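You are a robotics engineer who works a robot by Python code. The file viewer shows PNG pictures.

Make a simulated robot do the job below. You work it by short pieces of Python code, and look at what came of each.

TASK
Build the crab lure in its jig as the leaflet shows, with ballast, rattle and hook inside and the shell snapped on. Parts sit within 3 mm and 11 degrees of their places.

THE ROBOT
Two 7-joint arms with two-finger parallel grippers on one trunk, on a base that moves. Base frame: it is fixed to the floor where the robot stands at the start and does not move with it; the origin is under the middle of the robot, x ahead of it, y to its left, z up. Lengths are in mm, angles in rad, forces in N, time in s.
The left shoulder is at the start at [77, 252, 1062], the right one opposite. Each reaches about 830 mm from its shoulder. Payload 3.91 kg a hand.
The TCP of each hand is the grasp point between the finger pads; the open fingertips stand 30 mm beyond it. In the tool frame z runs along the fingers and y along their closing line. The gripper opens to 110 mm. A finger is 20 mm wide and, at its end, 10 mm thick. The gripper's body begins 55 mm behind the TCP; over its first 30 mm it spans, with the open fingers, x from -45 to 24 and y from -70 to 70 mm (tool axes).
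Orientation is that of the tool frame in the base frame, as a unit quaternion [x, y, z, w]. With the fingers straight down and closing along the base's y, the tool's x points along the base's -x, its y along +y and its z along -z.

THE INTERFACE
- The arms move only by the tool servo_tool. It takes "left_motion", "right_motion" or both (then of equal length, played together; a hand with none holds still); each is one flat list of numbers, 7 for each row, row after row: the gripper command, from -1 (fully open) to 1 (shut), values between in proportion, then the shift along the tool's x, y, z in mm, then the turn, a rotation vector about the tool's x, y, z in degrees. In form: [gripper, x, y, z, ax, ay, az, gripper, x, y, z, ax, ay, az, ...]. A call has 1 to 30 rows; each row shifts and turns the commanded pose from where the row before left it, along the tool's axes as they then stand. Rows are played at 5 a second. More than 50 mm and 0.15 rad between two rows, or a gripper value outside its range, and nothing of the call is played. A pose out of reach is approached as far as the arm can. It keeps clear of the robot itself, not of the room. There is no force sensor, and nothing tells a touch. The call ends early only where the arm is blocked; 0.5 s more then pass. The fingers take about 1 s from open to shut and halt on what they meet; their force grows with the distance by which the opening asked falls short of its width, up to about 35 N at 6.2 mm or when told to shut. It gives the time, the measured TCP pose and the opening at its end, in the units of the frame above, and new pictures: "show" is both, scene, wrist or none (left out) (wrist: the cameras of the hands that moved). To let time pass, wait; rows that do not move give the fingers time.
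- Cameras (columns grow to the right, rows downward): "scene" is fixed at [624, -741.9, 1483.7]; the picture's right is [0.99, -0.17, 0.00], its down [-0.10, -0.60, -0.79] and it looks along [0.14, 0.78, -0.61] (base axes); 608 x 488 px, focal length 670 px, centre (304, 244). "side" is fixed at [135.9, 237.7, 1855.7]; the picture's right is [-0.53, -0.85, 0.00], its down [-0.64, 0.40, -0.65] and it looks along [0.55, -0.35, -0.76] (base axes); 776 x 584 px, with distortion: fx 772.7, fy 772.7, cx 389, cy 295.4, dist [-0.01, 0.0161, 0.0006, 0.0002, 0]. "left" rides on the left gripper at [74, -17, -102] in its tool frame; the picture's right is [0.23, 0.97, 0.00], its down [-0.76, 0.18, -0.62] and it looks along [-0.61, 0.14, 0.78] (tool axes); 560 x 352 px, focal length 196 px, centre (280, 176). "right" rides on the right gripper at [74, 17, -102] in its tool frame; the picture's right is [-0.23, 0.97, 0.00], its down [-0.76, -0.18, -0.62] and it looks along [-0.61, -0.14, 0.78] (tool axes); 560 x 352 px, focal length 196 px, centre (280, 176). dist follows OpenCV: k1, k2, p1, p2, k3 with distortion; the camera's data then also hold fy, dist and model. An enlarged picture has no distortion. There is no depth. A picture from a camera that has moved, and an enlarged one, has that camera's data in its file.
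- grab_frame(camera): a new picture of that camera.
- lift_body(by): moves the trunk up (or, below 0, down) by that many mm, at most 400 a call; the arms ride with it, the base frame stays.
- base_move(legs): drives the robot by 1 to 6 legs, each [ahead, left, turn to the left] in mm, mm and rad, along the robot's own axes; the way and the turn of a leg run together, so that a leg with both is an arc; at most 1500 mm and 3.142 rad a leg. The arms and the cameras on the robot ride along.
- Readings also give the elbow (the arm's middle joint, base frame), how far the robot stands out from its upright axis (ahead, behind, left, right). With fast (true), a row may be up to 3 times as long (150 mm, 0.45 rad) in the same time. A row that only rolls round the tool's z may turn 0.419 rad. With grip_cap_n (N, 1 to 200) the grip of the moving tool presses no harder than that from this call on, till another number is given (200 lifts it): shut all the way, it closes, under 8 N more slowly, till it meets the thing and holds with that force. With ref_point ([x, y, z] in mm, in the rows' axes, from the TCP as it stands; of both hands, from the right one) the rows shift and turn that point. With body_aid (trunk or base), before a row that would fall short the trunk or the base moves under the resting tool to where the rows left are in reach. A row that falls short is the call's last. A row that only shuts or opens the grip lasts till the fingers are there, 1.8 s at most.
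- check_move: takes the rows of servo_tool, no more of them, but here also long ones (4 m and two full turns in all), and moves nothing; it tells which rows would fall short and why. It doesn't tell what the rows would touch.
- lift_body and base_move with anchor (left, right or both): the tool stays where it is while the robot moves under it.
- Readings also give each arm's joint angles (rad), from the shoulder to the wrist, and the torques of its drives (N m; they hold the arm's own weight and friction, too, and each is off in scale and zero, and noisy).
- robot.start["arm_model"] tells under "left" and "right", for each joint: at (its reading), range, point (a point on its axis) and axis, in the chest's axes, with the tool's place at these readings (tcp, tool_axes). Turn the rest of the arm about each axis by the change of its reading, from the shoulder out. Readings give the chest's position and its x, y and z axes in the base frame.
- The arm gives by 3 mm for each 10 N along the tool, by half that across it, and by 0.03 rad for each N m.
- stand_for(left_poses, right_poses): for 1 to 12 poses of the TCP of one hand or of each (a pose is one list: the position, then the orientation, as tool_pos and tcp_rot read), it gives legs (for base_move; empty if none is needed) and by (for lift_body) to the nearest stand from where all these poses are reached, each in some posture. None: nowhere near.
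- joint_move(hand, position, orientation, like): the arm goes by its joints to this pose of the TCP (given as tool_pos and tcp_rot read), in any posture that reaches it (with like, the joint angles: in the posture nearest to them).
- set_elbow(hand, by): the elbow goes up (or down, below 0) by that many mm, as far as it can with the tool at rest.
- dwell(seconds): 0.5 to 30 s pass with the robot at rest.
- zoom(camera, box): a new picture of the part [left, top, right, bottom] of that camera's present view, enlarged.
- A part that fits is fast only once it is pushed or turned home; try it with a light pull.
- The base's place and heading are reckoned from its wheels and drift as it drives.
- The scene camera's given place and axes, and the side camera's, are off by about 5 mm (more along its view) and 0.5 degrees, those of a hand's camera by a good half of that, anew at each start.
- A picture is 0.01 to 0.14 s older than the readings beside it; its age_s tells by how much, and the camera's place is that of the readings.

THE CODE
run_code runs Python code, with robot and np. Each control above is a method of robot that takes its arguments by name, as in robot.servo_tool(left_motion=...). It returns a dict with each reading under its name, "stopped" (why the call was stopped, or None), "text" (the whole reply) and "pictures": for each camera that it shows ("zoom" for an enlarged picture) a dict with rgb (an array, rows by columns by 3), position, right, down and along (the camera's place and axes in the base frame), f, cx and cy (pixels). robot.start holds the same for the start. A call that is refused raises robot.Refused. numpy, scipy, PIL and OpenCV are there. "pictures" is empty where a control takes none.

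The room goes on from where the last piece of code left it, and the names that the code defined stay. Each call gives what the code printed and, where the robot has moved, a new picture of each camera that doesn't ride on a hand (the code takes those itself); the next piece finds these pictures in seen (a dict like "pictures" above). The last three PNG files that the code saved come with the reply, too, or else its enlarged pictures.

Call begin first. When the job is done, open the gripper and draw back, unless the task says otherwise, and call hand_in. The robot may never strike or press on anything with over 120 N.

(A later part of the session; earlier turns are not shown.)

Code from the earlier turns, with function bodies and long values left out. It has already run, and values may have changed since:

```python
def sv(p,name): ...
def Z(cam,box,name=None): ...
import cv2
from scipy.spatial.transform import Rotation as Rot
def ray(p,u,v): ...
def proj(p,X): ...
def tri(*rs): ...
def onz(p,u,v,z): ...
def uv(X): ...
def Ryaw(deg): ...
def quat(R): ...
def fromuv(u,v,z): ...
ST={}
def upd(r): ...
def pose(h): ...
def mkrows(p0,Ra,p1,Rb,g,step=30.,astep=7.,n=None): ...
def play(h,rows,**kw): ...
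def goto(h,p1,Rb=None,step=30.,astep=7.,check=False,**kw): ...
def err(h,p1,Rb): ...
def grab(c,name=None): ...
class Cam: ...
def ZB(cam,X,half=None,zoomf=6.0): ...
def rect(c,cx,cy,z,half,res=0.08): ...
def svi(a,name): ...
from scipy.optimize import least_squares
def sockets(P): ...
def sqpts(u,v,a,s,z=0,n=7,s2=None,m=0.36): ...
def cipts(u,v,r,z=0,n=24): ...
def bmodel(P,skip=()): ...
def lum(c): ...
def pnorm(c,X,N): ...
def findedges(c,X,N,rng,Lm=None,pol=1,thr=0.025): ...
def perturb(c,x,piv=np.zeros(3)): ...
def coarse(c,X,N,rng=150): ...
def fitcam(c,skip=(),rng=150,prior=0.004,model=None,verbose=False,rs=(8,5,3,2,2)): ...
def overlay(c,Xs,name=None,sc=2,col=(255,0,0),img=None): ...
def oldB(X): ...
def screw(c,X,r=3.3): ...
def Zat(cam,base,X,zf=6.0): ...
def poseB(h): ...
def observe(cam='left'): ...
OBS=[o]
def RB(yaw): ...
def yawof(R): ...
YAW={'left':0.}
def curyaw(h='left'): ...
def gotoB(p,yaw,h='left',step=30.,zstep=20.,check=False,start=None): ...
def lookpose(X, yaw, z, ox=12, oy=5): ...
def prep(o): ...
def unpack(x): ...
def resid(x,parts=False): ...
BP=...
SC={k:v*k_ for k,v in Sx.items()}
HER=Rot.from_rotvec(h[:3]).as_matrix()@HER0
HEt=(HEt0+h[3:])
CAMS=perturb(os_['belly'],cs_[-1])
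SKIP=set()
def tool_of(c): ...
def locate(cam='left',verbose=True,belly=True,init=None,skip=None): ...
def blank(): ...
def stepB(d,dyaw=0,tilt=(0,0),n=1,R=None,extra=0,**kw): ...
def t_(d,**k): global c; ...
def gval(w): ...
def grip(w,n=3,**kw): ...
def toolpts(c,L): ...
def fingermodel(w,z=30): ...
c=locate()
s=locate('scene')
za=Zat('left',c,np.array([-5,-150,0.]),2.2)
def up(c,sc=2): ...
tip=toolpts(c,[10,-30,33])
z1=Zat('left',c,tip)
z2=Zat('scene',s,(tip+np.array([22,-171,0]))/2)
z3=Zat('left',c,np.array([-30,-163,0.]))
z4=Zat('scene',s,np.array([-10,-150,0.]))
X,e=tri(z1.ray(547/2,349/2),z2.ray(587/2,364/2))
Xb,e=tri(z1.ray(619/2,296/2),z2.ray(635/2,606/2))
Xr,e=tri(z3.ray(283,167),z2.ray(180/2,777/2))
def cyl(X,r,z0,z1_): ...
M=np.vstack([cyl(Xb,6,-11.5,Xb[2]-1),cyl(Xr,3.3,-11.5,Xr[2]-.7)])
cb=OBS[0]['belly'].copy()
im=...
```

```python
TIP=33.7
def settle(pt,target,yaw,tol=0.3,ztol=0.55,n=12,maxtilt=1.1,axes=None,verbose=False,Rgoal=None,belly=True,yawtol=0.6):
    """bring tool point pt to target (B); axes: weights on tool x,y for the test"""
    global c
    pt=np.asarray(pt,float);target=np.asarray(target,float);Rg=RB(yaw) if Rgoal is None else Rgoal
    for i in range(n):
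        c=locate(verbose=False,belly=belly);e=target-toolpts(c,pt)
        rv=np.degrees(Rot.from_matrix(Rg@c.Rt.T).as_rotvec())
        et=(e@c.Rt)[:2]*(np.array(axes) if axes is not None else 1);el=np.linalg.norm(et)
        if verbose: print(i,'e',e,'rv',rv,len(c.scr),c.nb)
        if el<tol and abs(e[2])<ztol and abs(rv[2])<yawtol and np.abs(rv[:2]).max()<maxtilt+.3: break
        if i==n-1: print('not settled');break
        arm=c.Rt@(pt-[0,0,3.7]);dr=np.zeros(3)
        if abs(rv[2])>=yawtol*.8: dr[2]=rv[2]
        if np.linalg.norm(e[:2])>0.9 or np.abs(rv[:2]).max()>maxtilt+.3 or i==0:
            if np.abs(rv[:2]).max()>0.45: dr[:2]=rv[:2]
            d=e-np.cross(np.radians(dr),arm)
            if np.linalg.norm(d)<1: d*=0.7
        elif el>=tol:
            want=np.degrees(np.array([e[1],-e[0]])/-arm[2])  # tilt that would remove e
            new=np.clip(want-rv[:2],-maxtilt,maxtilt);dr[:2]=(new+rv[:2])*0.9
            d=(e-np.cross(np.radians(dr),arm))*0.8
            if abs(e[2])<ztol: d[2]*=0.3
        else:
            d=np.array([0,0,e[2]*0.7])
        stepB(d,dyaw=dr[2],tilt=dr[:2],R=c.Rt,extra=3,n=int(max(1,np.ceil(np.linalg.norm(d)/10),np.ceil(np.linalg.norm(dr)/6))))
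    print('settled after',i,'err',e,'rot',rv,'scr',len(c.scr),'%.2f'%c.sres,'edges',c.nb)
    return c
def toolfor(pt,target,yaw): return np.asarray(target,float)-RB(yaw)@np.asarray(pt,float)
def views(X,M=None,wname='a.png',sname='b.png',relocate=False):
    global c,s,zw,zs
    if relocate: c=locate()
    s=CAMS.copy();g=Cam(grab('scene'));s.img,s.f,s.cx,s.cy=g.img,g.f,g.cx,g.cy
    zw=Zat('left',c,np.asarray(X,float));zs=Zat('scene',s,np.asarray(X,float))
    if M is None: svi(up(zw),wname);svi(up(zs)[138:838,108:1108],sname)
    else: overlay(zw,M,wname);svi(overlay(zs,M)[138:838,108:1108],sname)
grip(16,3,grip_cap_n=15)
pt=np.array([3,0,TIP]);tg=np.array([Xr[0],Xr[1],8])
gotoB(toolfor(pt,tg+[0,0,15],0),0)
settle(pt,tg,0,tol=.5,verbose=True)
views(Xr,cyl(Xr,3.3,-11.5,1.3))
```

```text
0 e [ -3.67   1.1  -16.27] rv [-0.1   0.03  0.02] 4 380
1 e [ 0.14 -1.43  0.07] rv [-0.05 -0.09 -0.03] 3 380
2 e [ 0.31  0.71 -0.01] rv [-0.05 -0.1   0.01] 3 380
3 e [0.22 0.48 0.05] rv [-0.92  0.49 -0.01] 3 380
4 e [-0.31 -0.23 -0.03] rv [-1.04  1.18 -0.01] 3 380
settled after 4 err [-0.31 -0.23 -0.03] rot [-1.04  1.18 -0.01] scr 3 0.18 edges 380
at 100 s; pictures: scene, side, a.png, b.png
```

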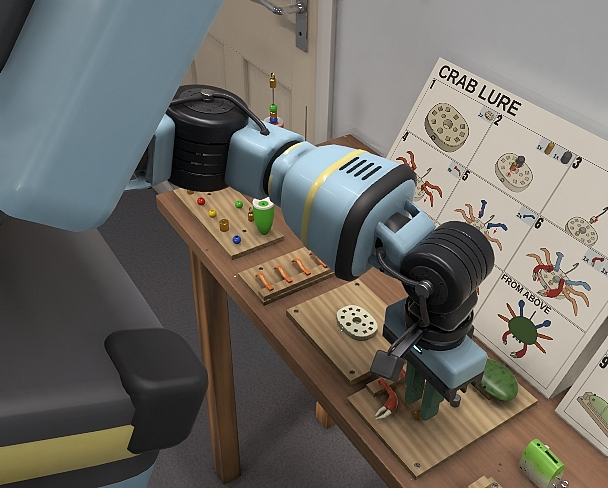

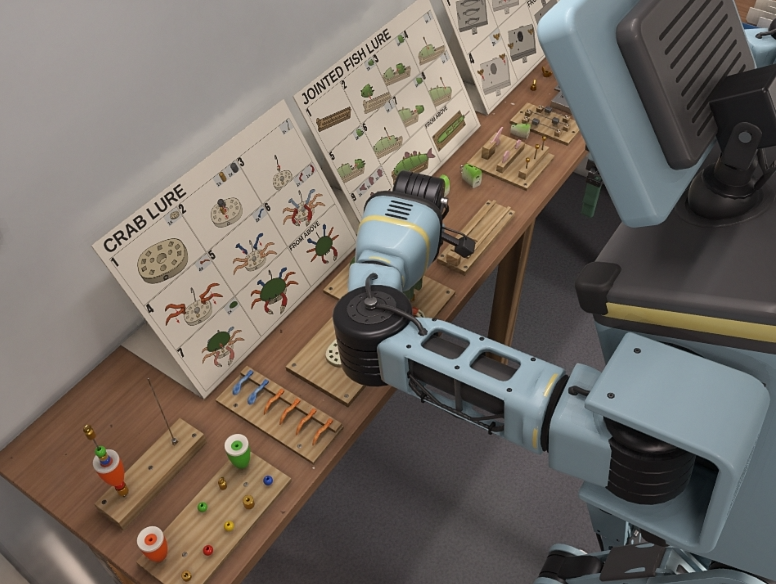

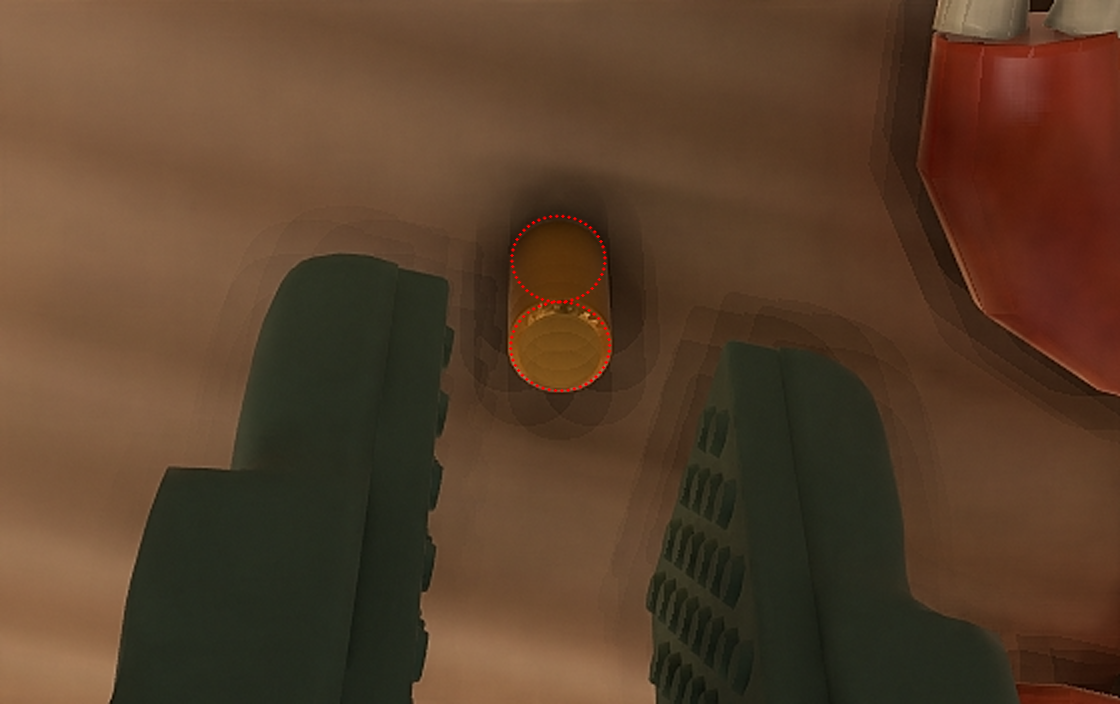

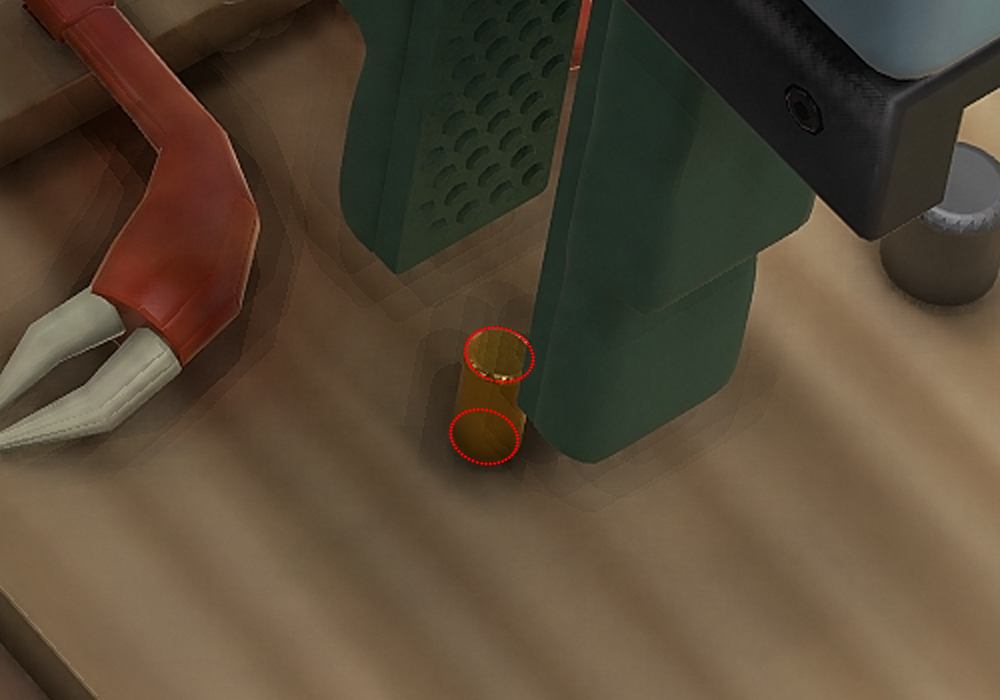

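```python
stepB([0,0,-6],R=c.Rt,n=2,extra=1)
settle(pt,[Xr[0],Xr[1],-3],0,tol=.35,axes=(.3,1),maxtilt=.5,verbose=True)
print(grip(9,2));print(grip(0,4,grip_cap_n=15))
c=locate();held=(Xr-c.p)@c.Rt;print('top in tool',held)
views(Xr,cyl(Xr,3.5,-11.3,1.3))
```

```text
0 e [ 0.55 -0.64 -5.3 ] rv [-1.01  1.14 -0.  ] 3 380
1 e [-0.44 -0.35  0.26] rv [-0.05 -0.1   0.  ] 3 380
2 e [0.04 0.42 0.24] rv [ 0.37 -0.38 -0.01] 3 380
3 e [-0.52 -0.49  0.36] rv [-0.33 -0.52 -0.03] 3 380
4 e [0.71 0.24 0.1 ] rv [ 0.37 -0.38 -0.01] 3 380
settled after 4 err [0.71 0.24 0.1 ] rot [ 0.37 -0.38 -0.01] scr 3 0.23 edges 380
9.7
5.6
tool [ -28.99 -162.7    30.52] yaw 0.01 tilt [-0.36  0.38] | read [ -30.4  -162.14   30.46] | scr 3 0.17 edges 380
top in tool [ 2.3   0.15 28.5 ]
at 106 s; pictures: scene, side, a.png, b.png
```

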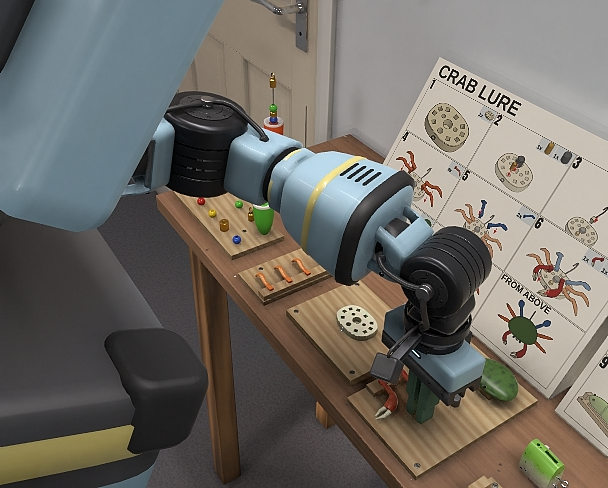

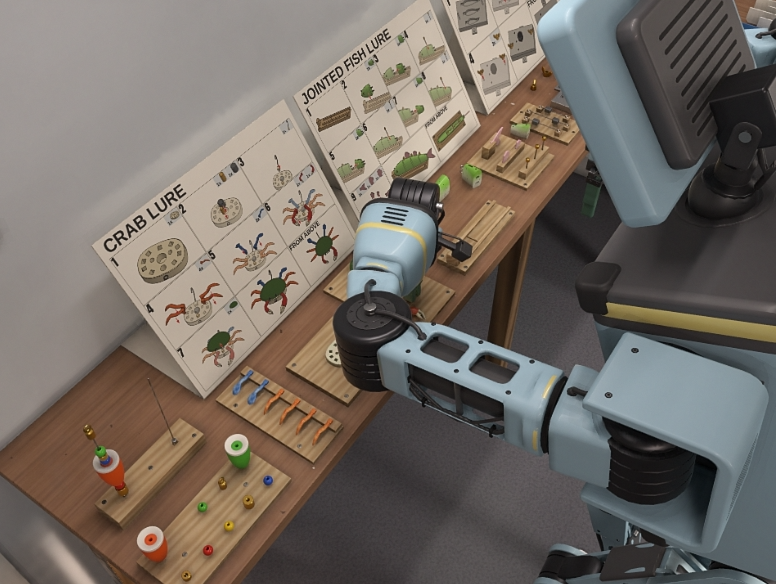

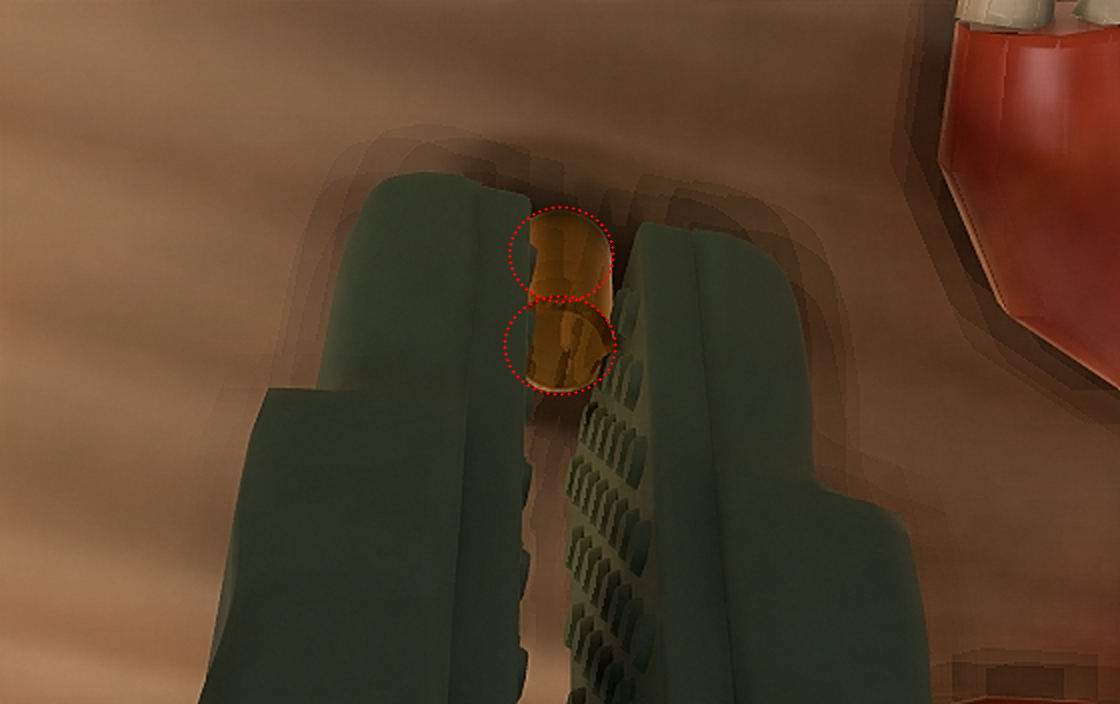

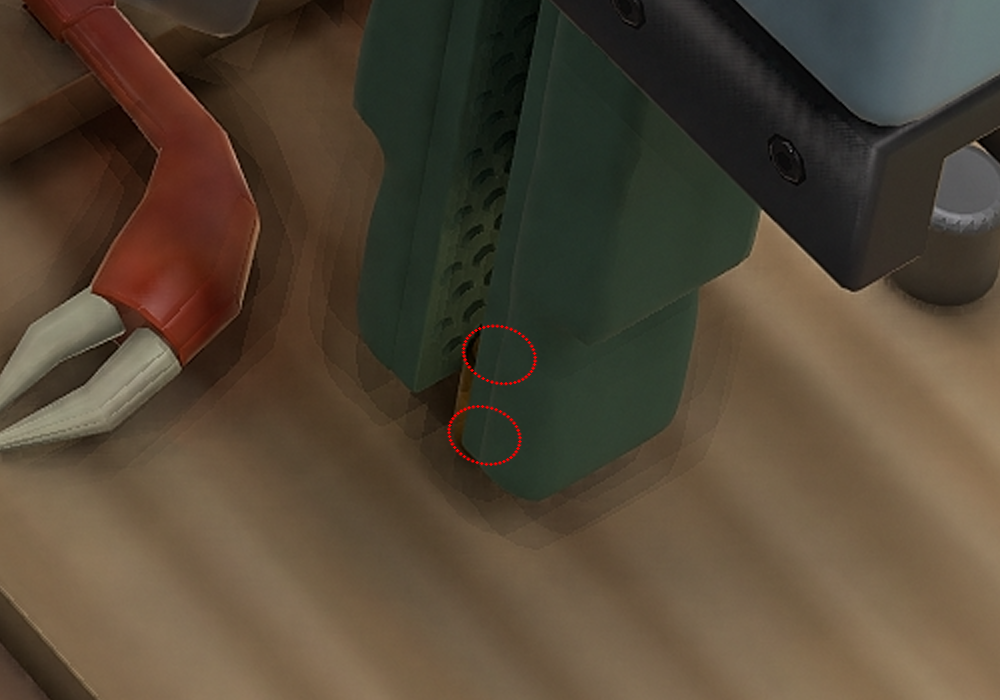

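```python
def intool(c,X): return (np.asarray(X,float)-c.p)@c.Rt
bot=intool(c,[Xr[0],Xr[1],-12]);Mt=intool(c,cyl(Xr,3.4,-11.3,1.3));print(bot)
stepB([0,0,35],R=c.Rt,n=4)
gotoB(toolfor(bot,[-14,0,25],45),45)
gotoB(toolfor(bot,[-14,0,8],45),45)
settle(bot,[-14,0,2],45,tol=.3,verbose=True)
views([-14,0,3],np.vstack([toolpts(c,Mt),cipts(-14,0,3.85)[0]]));print(ST['left_gripper_width'])
```

```text
[ 2.21  0.24 42.54]
0 e [-0.03  0.42 -7.1 ] rv [ 0.05 -0.07 -0.13] 4 204
1 e [-0.01  0.15  0.12] rv [ 0.08 -0.01 -0.12] 4 184
settled after 1 err [-0.01  0.15  0.12] rot [ 0.08 -0.01 -0.12] scr 4 0.12 edges 184
5.9
at 110 s; pictures: scene, side, a.png, b.png
```

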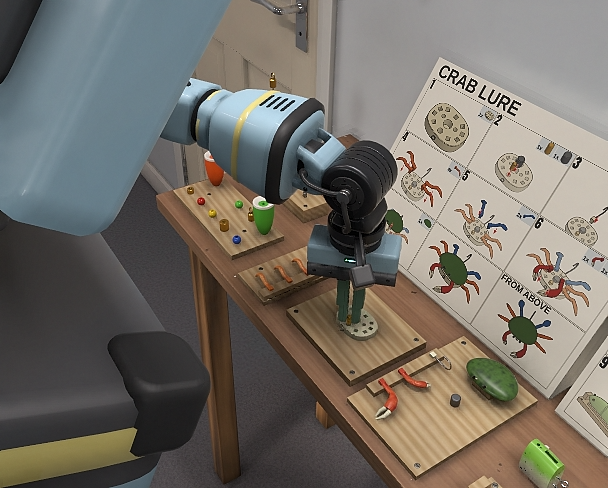

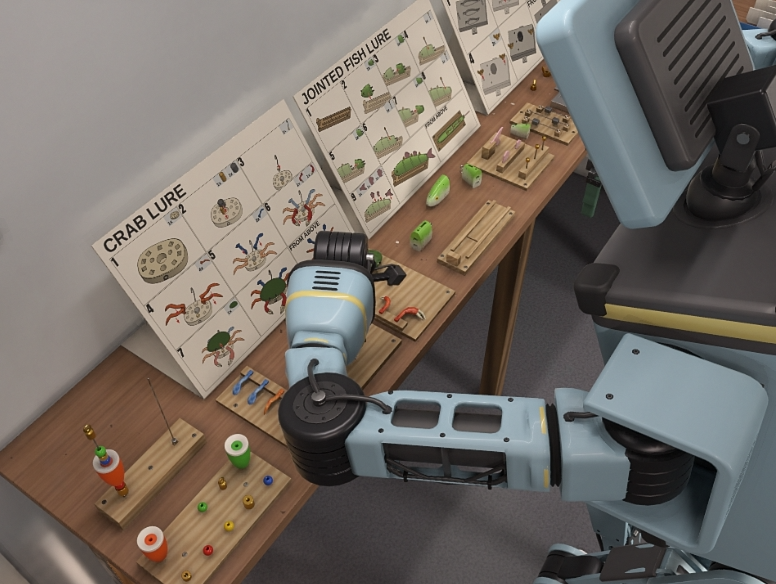

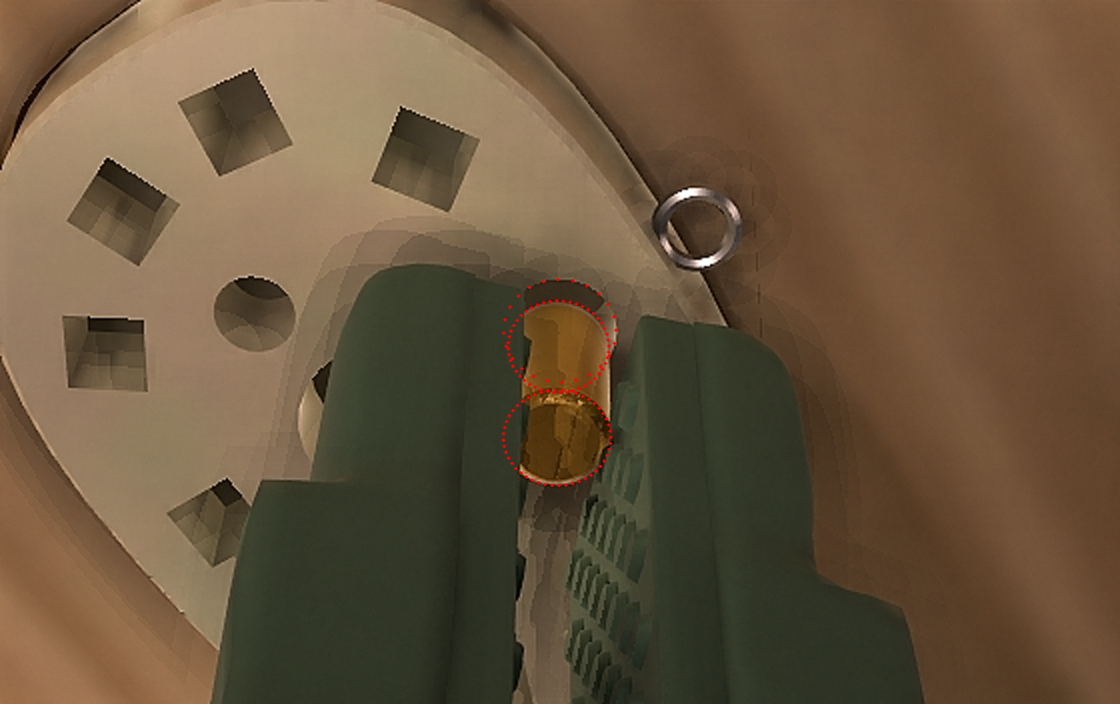

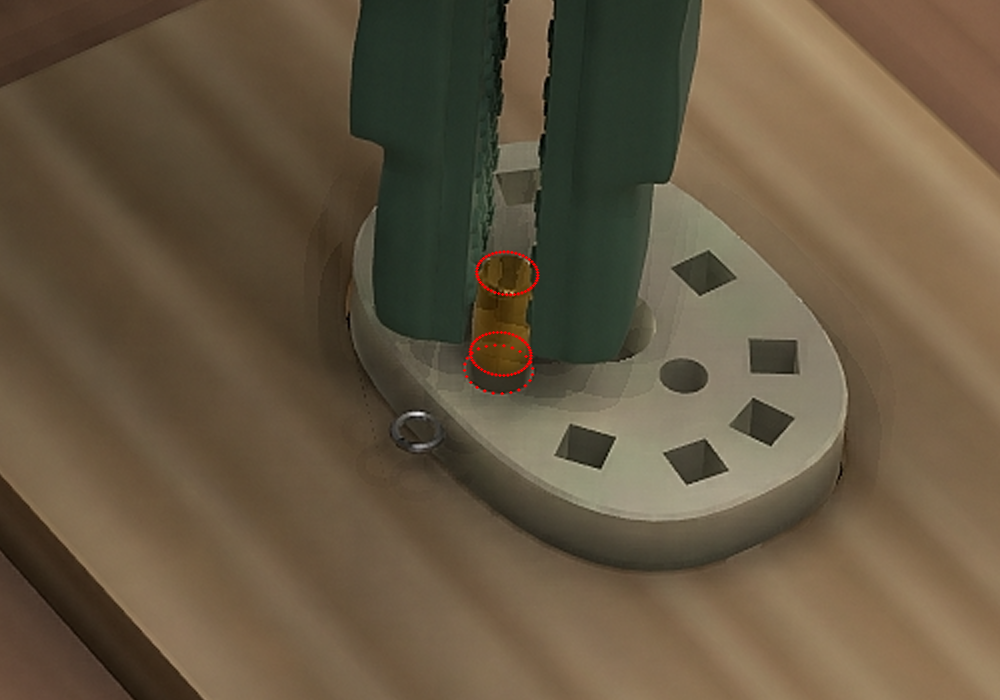

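```python
def down(dz,pt,n=2,show=True):
    global c
    stepB([0,0,-dz],R=c.Rt,n=n,extra=3);c=locate(verbose=False);X=toolpts(c,pt)
    print('down',dz,'pt',X,'tipz %.2f'%toolpts(c,[0,0,TIP])[2],'tilt',c.tilt,'yaw %.1f'%c.yaw,'w',ST['left_gripper_width'],'tq',ST['left_joint torques'][:4],len(c.scr),c.nb);return X
X=down(4,bot)
if X[2]<-1.2: X=down(4,bot)
if X[2]<-5: X=down(2,bot)
views([-14,0,3],np.vstack([toolpts(c,Mt)]))
```

```text
down 4 pt [-14.01  -0.09  -2.07] tipz 6.76 tilt [-0.06  0.03] yaw 45.1 w 5.9 tq [16.79, -0.16, 6.62, 0.19] 4 185
down 4 pt [-13.77   0.16  -6.06] tipz 2.79 tilt [ 0.23 -0.29] yaw 45.2 w 5.9 tq [16.83, -0.13, 6.61, 0.07] 4 174
down 2 pt [-13.62   0.27  -8.16] tipz 0.70 tilt [ 0.29 -0.29] yaw 45.2 w 5.9 tq [16.85, -0.26, 6.02, 0.28] 4 174
at 114 s; pictures: scene, side, a.png, b.png
```

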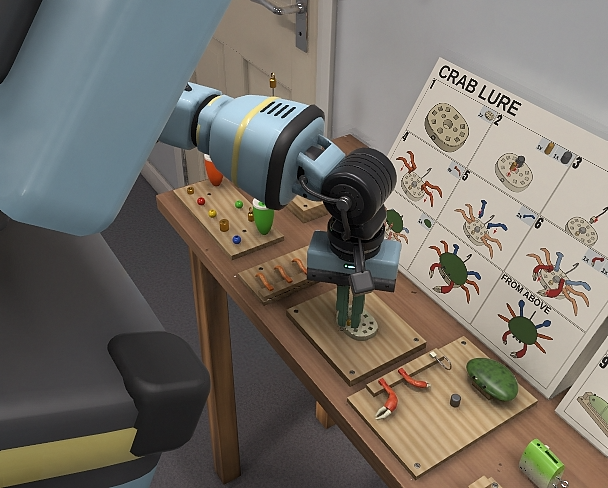

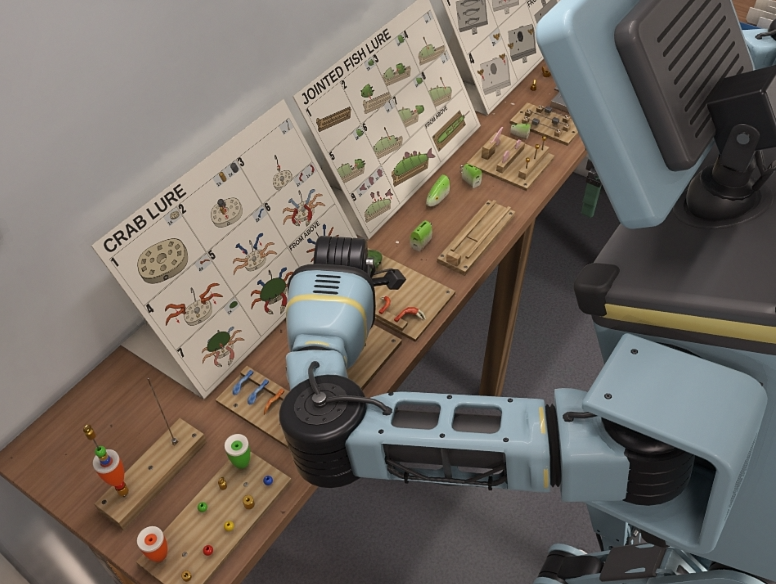

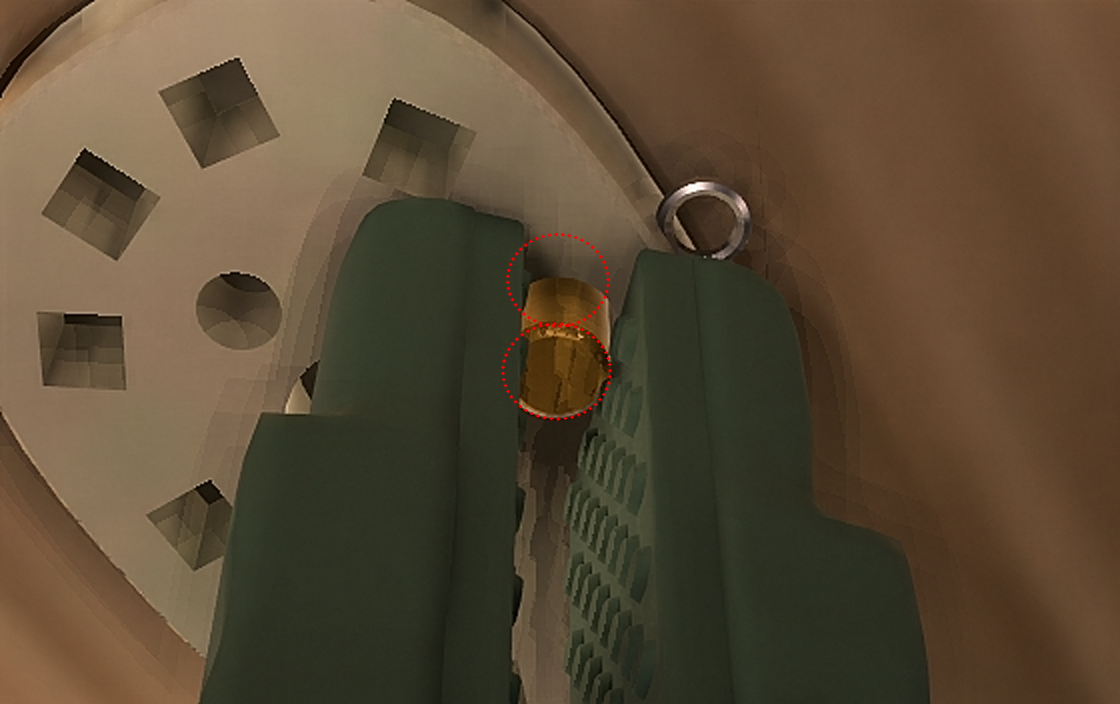

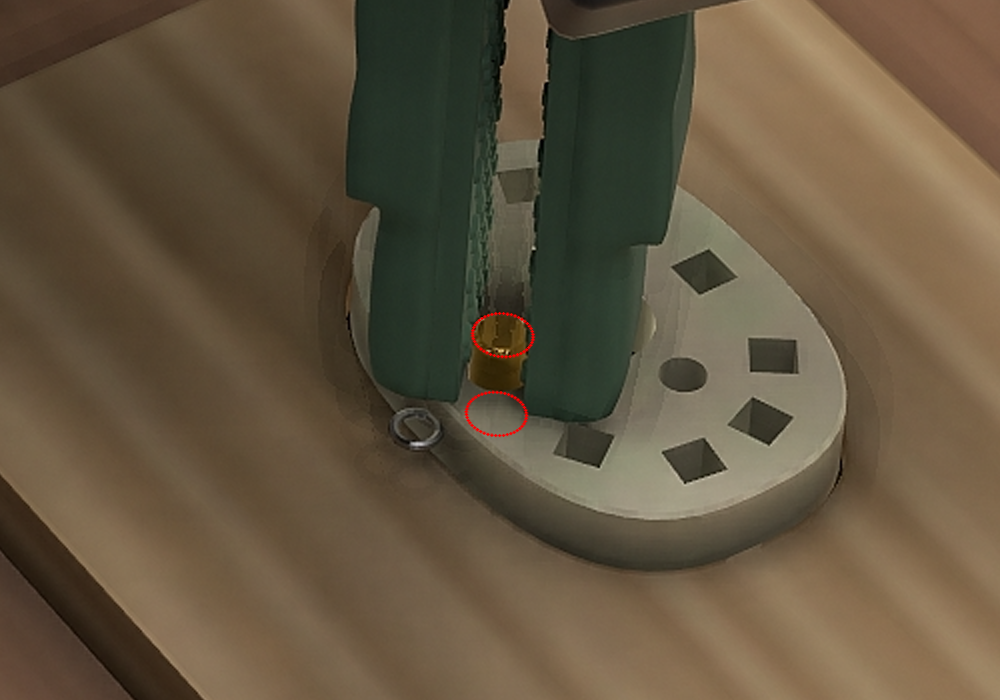

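```python
BO=np.zeros(4) # belly offset u,v,yaw(deg),z
def bx(X,o=None):
    o=BO if o is None else o;R=Rot.from_euler('z',o[2],degrees=True).as_matrix();return np.asarray(X,float)@R.T+[o[0],o[1],o[3]]
def bn(N,o=None):
    o=BO if o is None else o;return N@Rot.from_euler('z',o[2],degrees=True).as_matrix().T
def bellyfit(cams,skip=None,freez=False,update=True,verbose=True):
    """belly offset from cameras of known pose"""
    global BO
    X,N=bmodel(BP,SKIP if skip is None else skip);o=BO.copy();Ls=[lum(k) for k in cams]
    for r_ in (5,3,2):
        eds=[findedges(k,bx(X,o),bn(N,o),r_,L) for k,L in zip(cams,Ls)]
        def fn(x): return np.concatenate([((k.proj(bx(X[ok],x))-e[ok])*n[ok]).sum(1) for k,(e,n,ok) in zip(cams,eds)]+[[x[3]*(0.3 if freez else 300)]])
        so=least_squares(fn,o,loss='cauchy',f_scale=.5);o=so.x
    if verbose: print('belly',o,'inl',int((np.abs(so.fun)<.7).sum()))
    if update: BO=o;BO[3]=0
    return o
def scenecam(X=(0,0,0),zf=6):
    s=CAMS.copy();g=Cam(grab('scene'));s.img,s.f,s.cx,s.cy=g.img,g.f,g.cx,g.cy;return Zat('scene',s,np.asarray(X,float),zf)
def locate(cam='left',verbose=True,belly=True,init=None,skip=None):
    global BO
    b=Cam(grab(cam))
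    p,R=poseB('left') if init is None else init;b.R=R@HER;b.t=p+R@HEt
    R0_,t0_=b.R.copy(),b.t.copy();scr=[]
    for k,X in SC.items():
        u,v=b.proj(X)
        if v>175+(u-120)*0.12: continue
        z=Zat(cam,b,X)
        if z is None: continue
        s=screw(z,X,3.15)
        if s is not None: scr.append((k,X,(s[0]-[z.cx,z.cy])/z.f,z.f))
    cb=Zat(cam,b,np.zeros(3),5) if belly else None
    X,N=bmodel(BP,SKIP if skip is None else skip);o0=BO.copy()
    def solve(c,ed,o):
        def fn(x):
            d=perturb(c,x);oo=np.r_[x[6:9],0];out=[Rot.from_matrix(d.R@R0_.T).as_rotvec()/np.radians([.15,.15,.3]),(d.t-t0_)/1.0]
            for k,Xs,m,f in scr:
                q=(Xs-d.t)@d.R;out.append((q[:2]/q[2]-m)*f/0.2)
            out.append((oo-o0)[:3]/np.array([.15,.15,.3])*(1 if np.linalg.norm(b.t[:2])<110 and len(scr)>=3 else 8))
            if ed is not None:
                e,n,ok=ed;d.f,d.cx,d.cy=cb.f,cb.cx,cb.cy;out.append(((d.proj(bx(X[ok],oo))-e[ok])*n[ok]).sum(1)/0.7)
            return np.concatenate(out)
        so=least_squares(fn,np.r_[np.zeros(6),o[:3]],loss='soft_l1',f_scale=1.5,x_scale=[.01]*3+[1]*6);return perturb(c,so.x),so.fun,np.r_[so.x[6:9],0]
    c,fun,o=solve(b,None,o0);nb=0
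    if cb is not None:
        Lm=lum(cb)
        for r_ in ((5,3,2,2) if len(scr)>=3 else (10,6,3,2)):
            cb.R,cb.t=c.R,c.t;ed=findedges(cb,bx(X,o),bn(N,o),r_,Lm)
            if r_==2: ed=(ed[0],ed[1],ed[2]&(np.abs(((cb.proj(bx(X,o))-ed[0])*ed[1]).sum(1))<1.2))
            c,fun,o=solve(c,ed,o);nb=int(ed[2].sum())
        cb.R,cb.t=c.R,c.t
        if nb>50 and len(scr)>=3 and np.linalg.norm(b.t[:2])<110: BO=o
    c.cb=cb;c.scr=[s[0] for s in scr];c.nb=nb;c.sres=float(np.abs(fun[6:6+2*len(scr)]).max()*0.2) if scr else 0;c.bo=o
    c.p,c.Rt=tool_of(c);rv=np.degrees(Rot.from_matrix(c.Rt@RB(yawof(c.Rt)).T).as_rotvec())
    y=yawof(c.Rt);c.yaw=y+360*np.round((YAW['left']-y)/360);c.tilt=rv[:2]
    if verbose: print('tool',c.p,'yaw %.2f'%c.yaw,'tilt',c.tilt,'| read',poseB('left')[0],'| scr',len(scr),'%.2f'%c.sres,'edges',nb,'BO',o)
    return c
SKIP={'rat'}
bellyfit([scenecam()]);c=locate()
X=down(1.5,bot);bellyfit([c.cb,scenecam()],freez=True,update=False)
X=down(-3,bot);bellyfit([c.cb,scenecam()],freez=True,update=False)
views([-14,0,3],np.vstack([toolpts(c,Mt)]))
```

```text
belly [ 0.1   0.21 -0.33 -0.  ] inl 187
tool [-11.92   1.86  34.59] yaw 45.13 tilt [-0.1   0.06] | read [-11.56   2.52  33.94] | scr 4 0.17 edges 177 BO [ 0.16  0.28 -0.41  0.  ]
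down 1.5 pt [-13.28  -0.05  -7.93] tipz 0.90 tilt [-0.06  0.07] yaw 45.1 w 5.9 tq [16.02, 0.2, 5.72, -0.01] 4 171
belly [ 0.52 -0.01  0.02 -0.14] inl 347
down -3 pt [-13.4   -0.07  -6.51] tipz 2.33 tilt [-0.07  0.02] yaw 45.1 w 5.9 tq [16.79, 0.0, 6.23, 0.17] 4 170
belly [ 0.51 -0.01  0.01 -0.06] inl 361
at 116 s; pictures: scene, side, a.png, b.png
```

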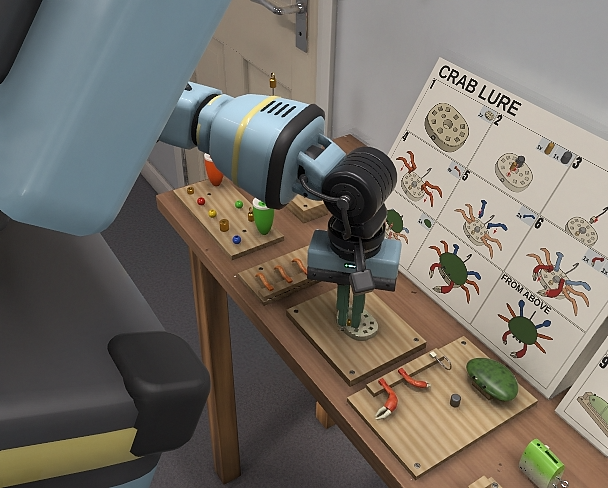

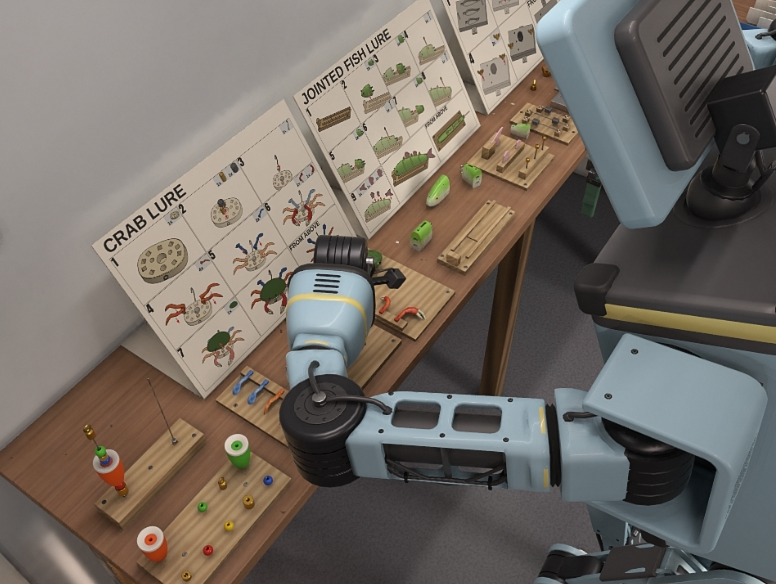

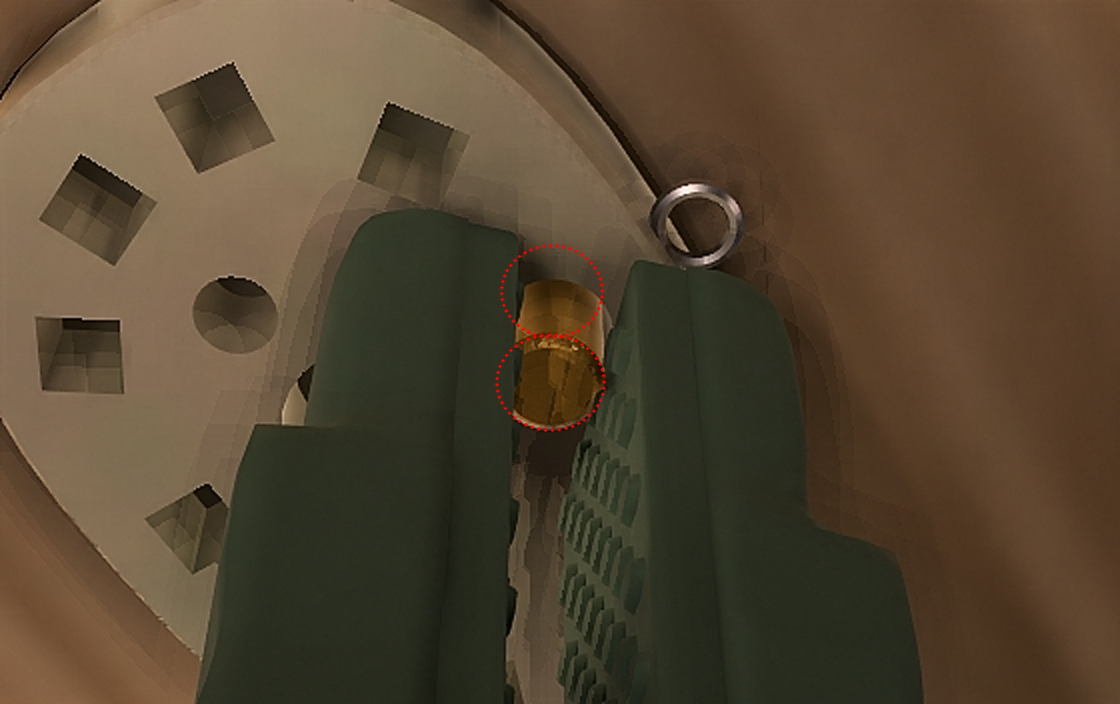

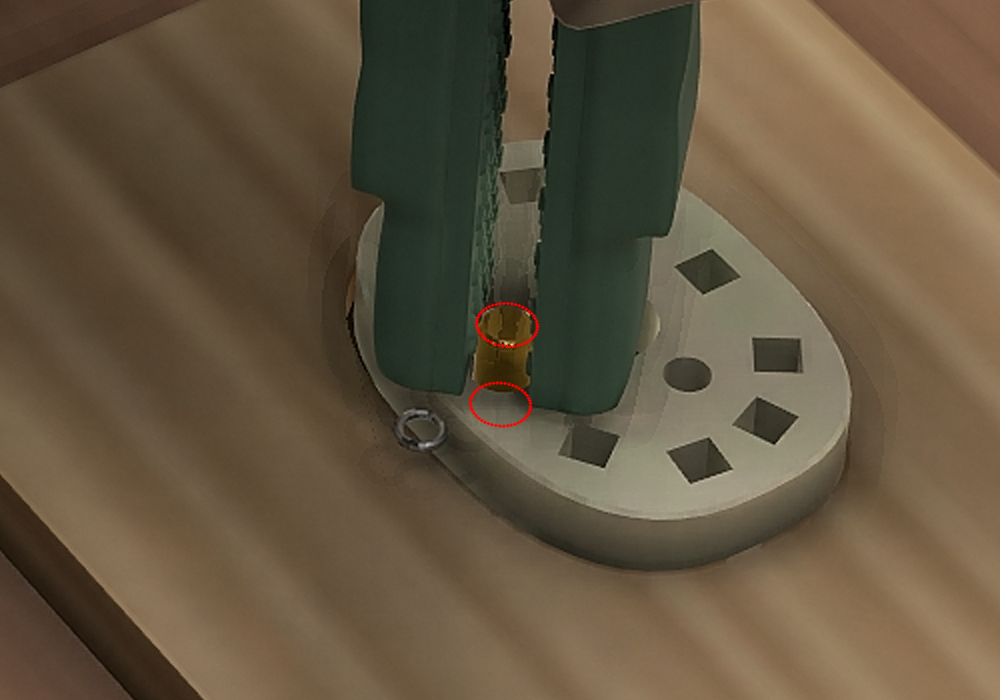

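```python
X=down(3.5,bot);X=down(2,bot);bellyfit([c.cb,scenecam()],freez=True,update=False)
X=down(-5.5,bot);bellyfit([c.cb,scenecam()],freez=True,update=False)
views([-14,0,3],np.vstack([toolpts(c,Mt)]))
```

```text
down 3.5 pt [-13.26   0.06  -7.94] tipz 0.89 tilt [-0.1   0.03] yaw 45.1 w 5.9 tq [15.63, -0.09, 5.44, -0.26] 4 172
down 2 pt [-13.26   0.    -7.96] tipz 0.88 tilt [-0.04 -0.06] yaw 45.2 w 5.9 tq [13.12, -0.97, 4.13, 0.48] 4 171
belly [ 0.5  -0.05  0.02 -0.12] inl 346
down -5.5 pt [-13.35   0.03  -6.51] tipz 2.32 tilt [-0.1   0.04] yaw 45.1 w 5.9 tq [16.37, 0.39, 6.45, -0.4] 4 173
belly [ 0.51 -0.1  -0.03 -0.05] inl 353
at 119 s; pictures: scene, side, a.png, b.png
```

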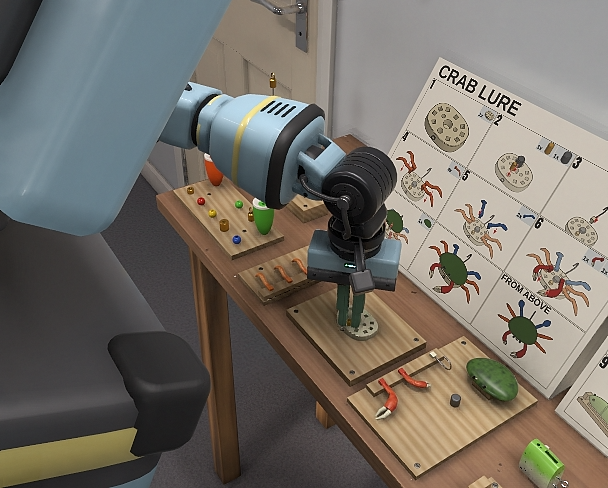

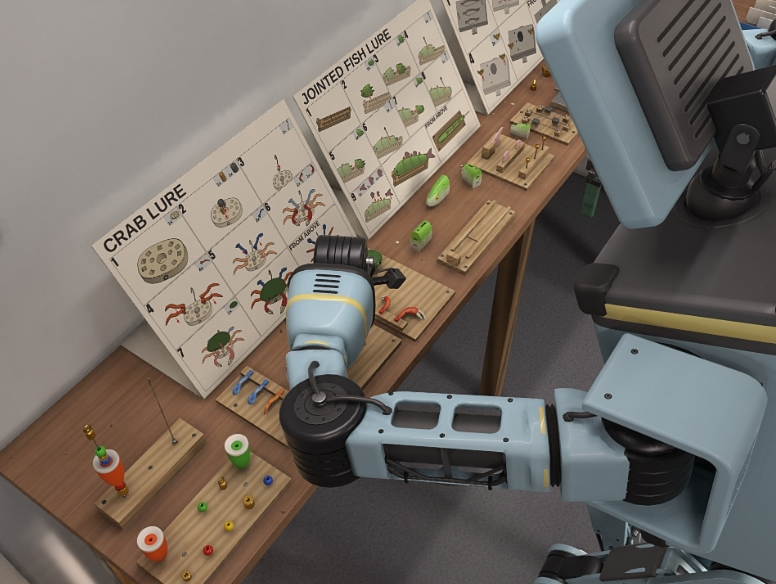

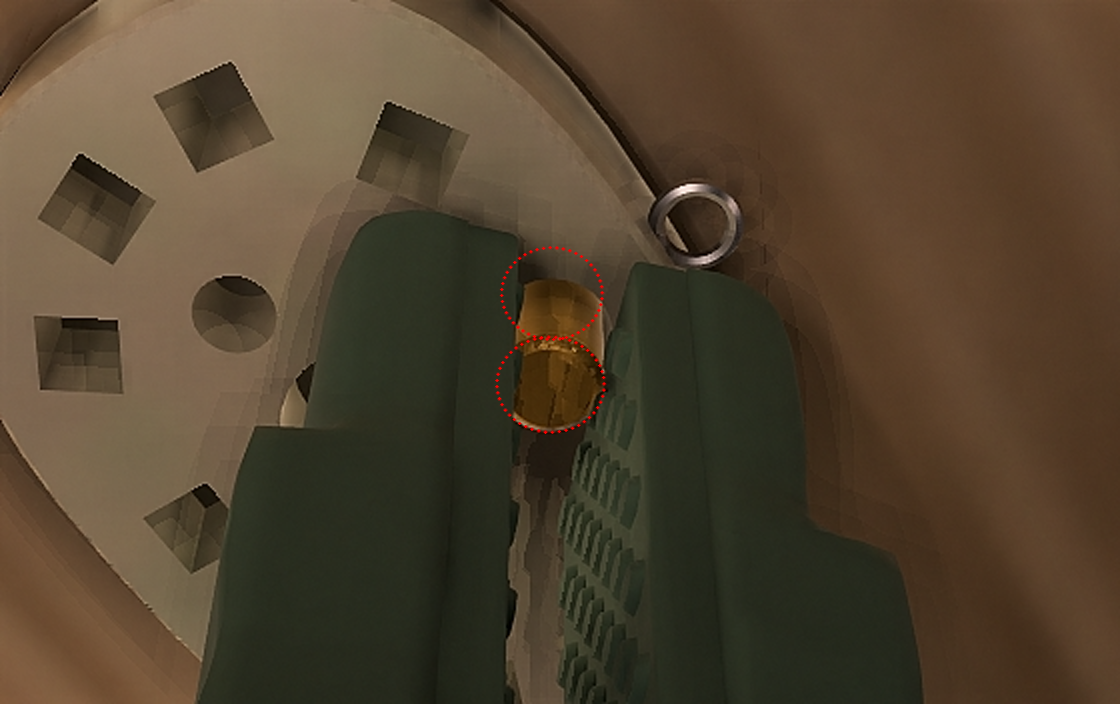

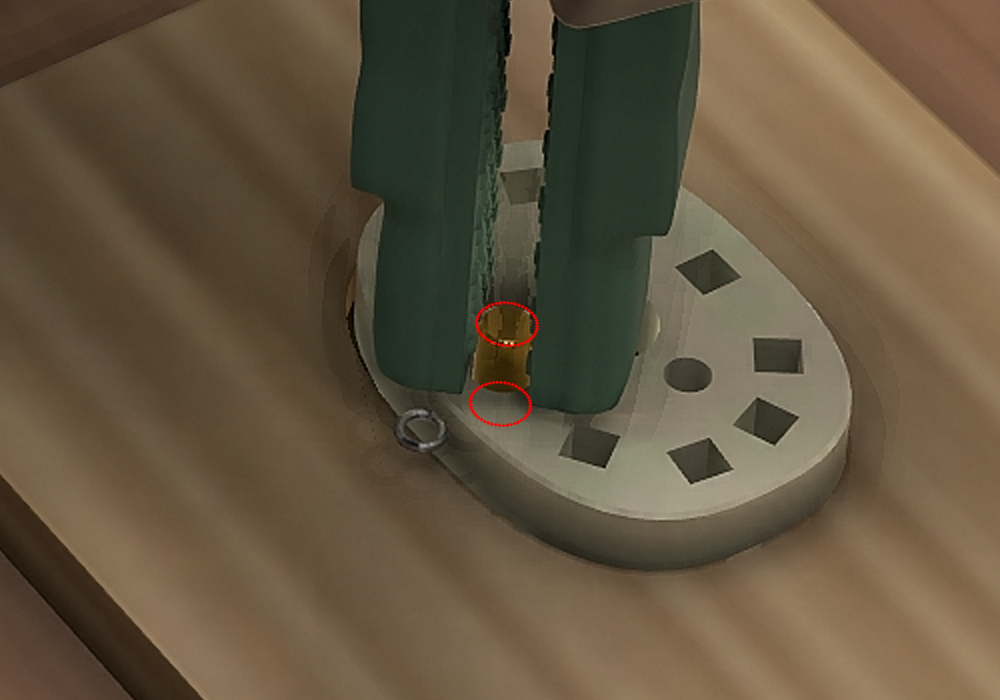

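```python
X=down(2,bot)
grip(14,3);stepB([0,0,30],R=c.Rt,n=4)
grip(22,2)
pt=np.array([2,0,TIP]);tg=np.array([Xb[0],Xb[1],8])
gotoB(toolfor(pt,tg+[0,0,22],0),0)
settle(pt,tg,0,tol=.8,maxtilt=.5)
stepB([0,0,-10],R=c.Rt,n=3,extra=1)
settle(pt,[Xb[0],Xb[1],-3],0,tol=.35,axes=(.3,1),maxtilt=.5)
views(Xb,cyl(Xb,6,-11,.8))
```

```text
down 2 pt [-13.34   0.19  -7.93] tipz 0.91 tilt [-0.08  0.05] yaw 45.1 w 5.9 tq [16.5, -0.43, 5.94, 0.45] 4 172
settled after 3 err [0.45 0.44 0.44] rot [-0.12  0.2   0.24] scr 3 0.19 edges 348
settled after 3 err [0.39 0.33 0.15] rot [ 0.3  -0.08  0.23] scr 3 0.17 edges 348
at 132 s; pictures: scene, side, a.png, b.png
```

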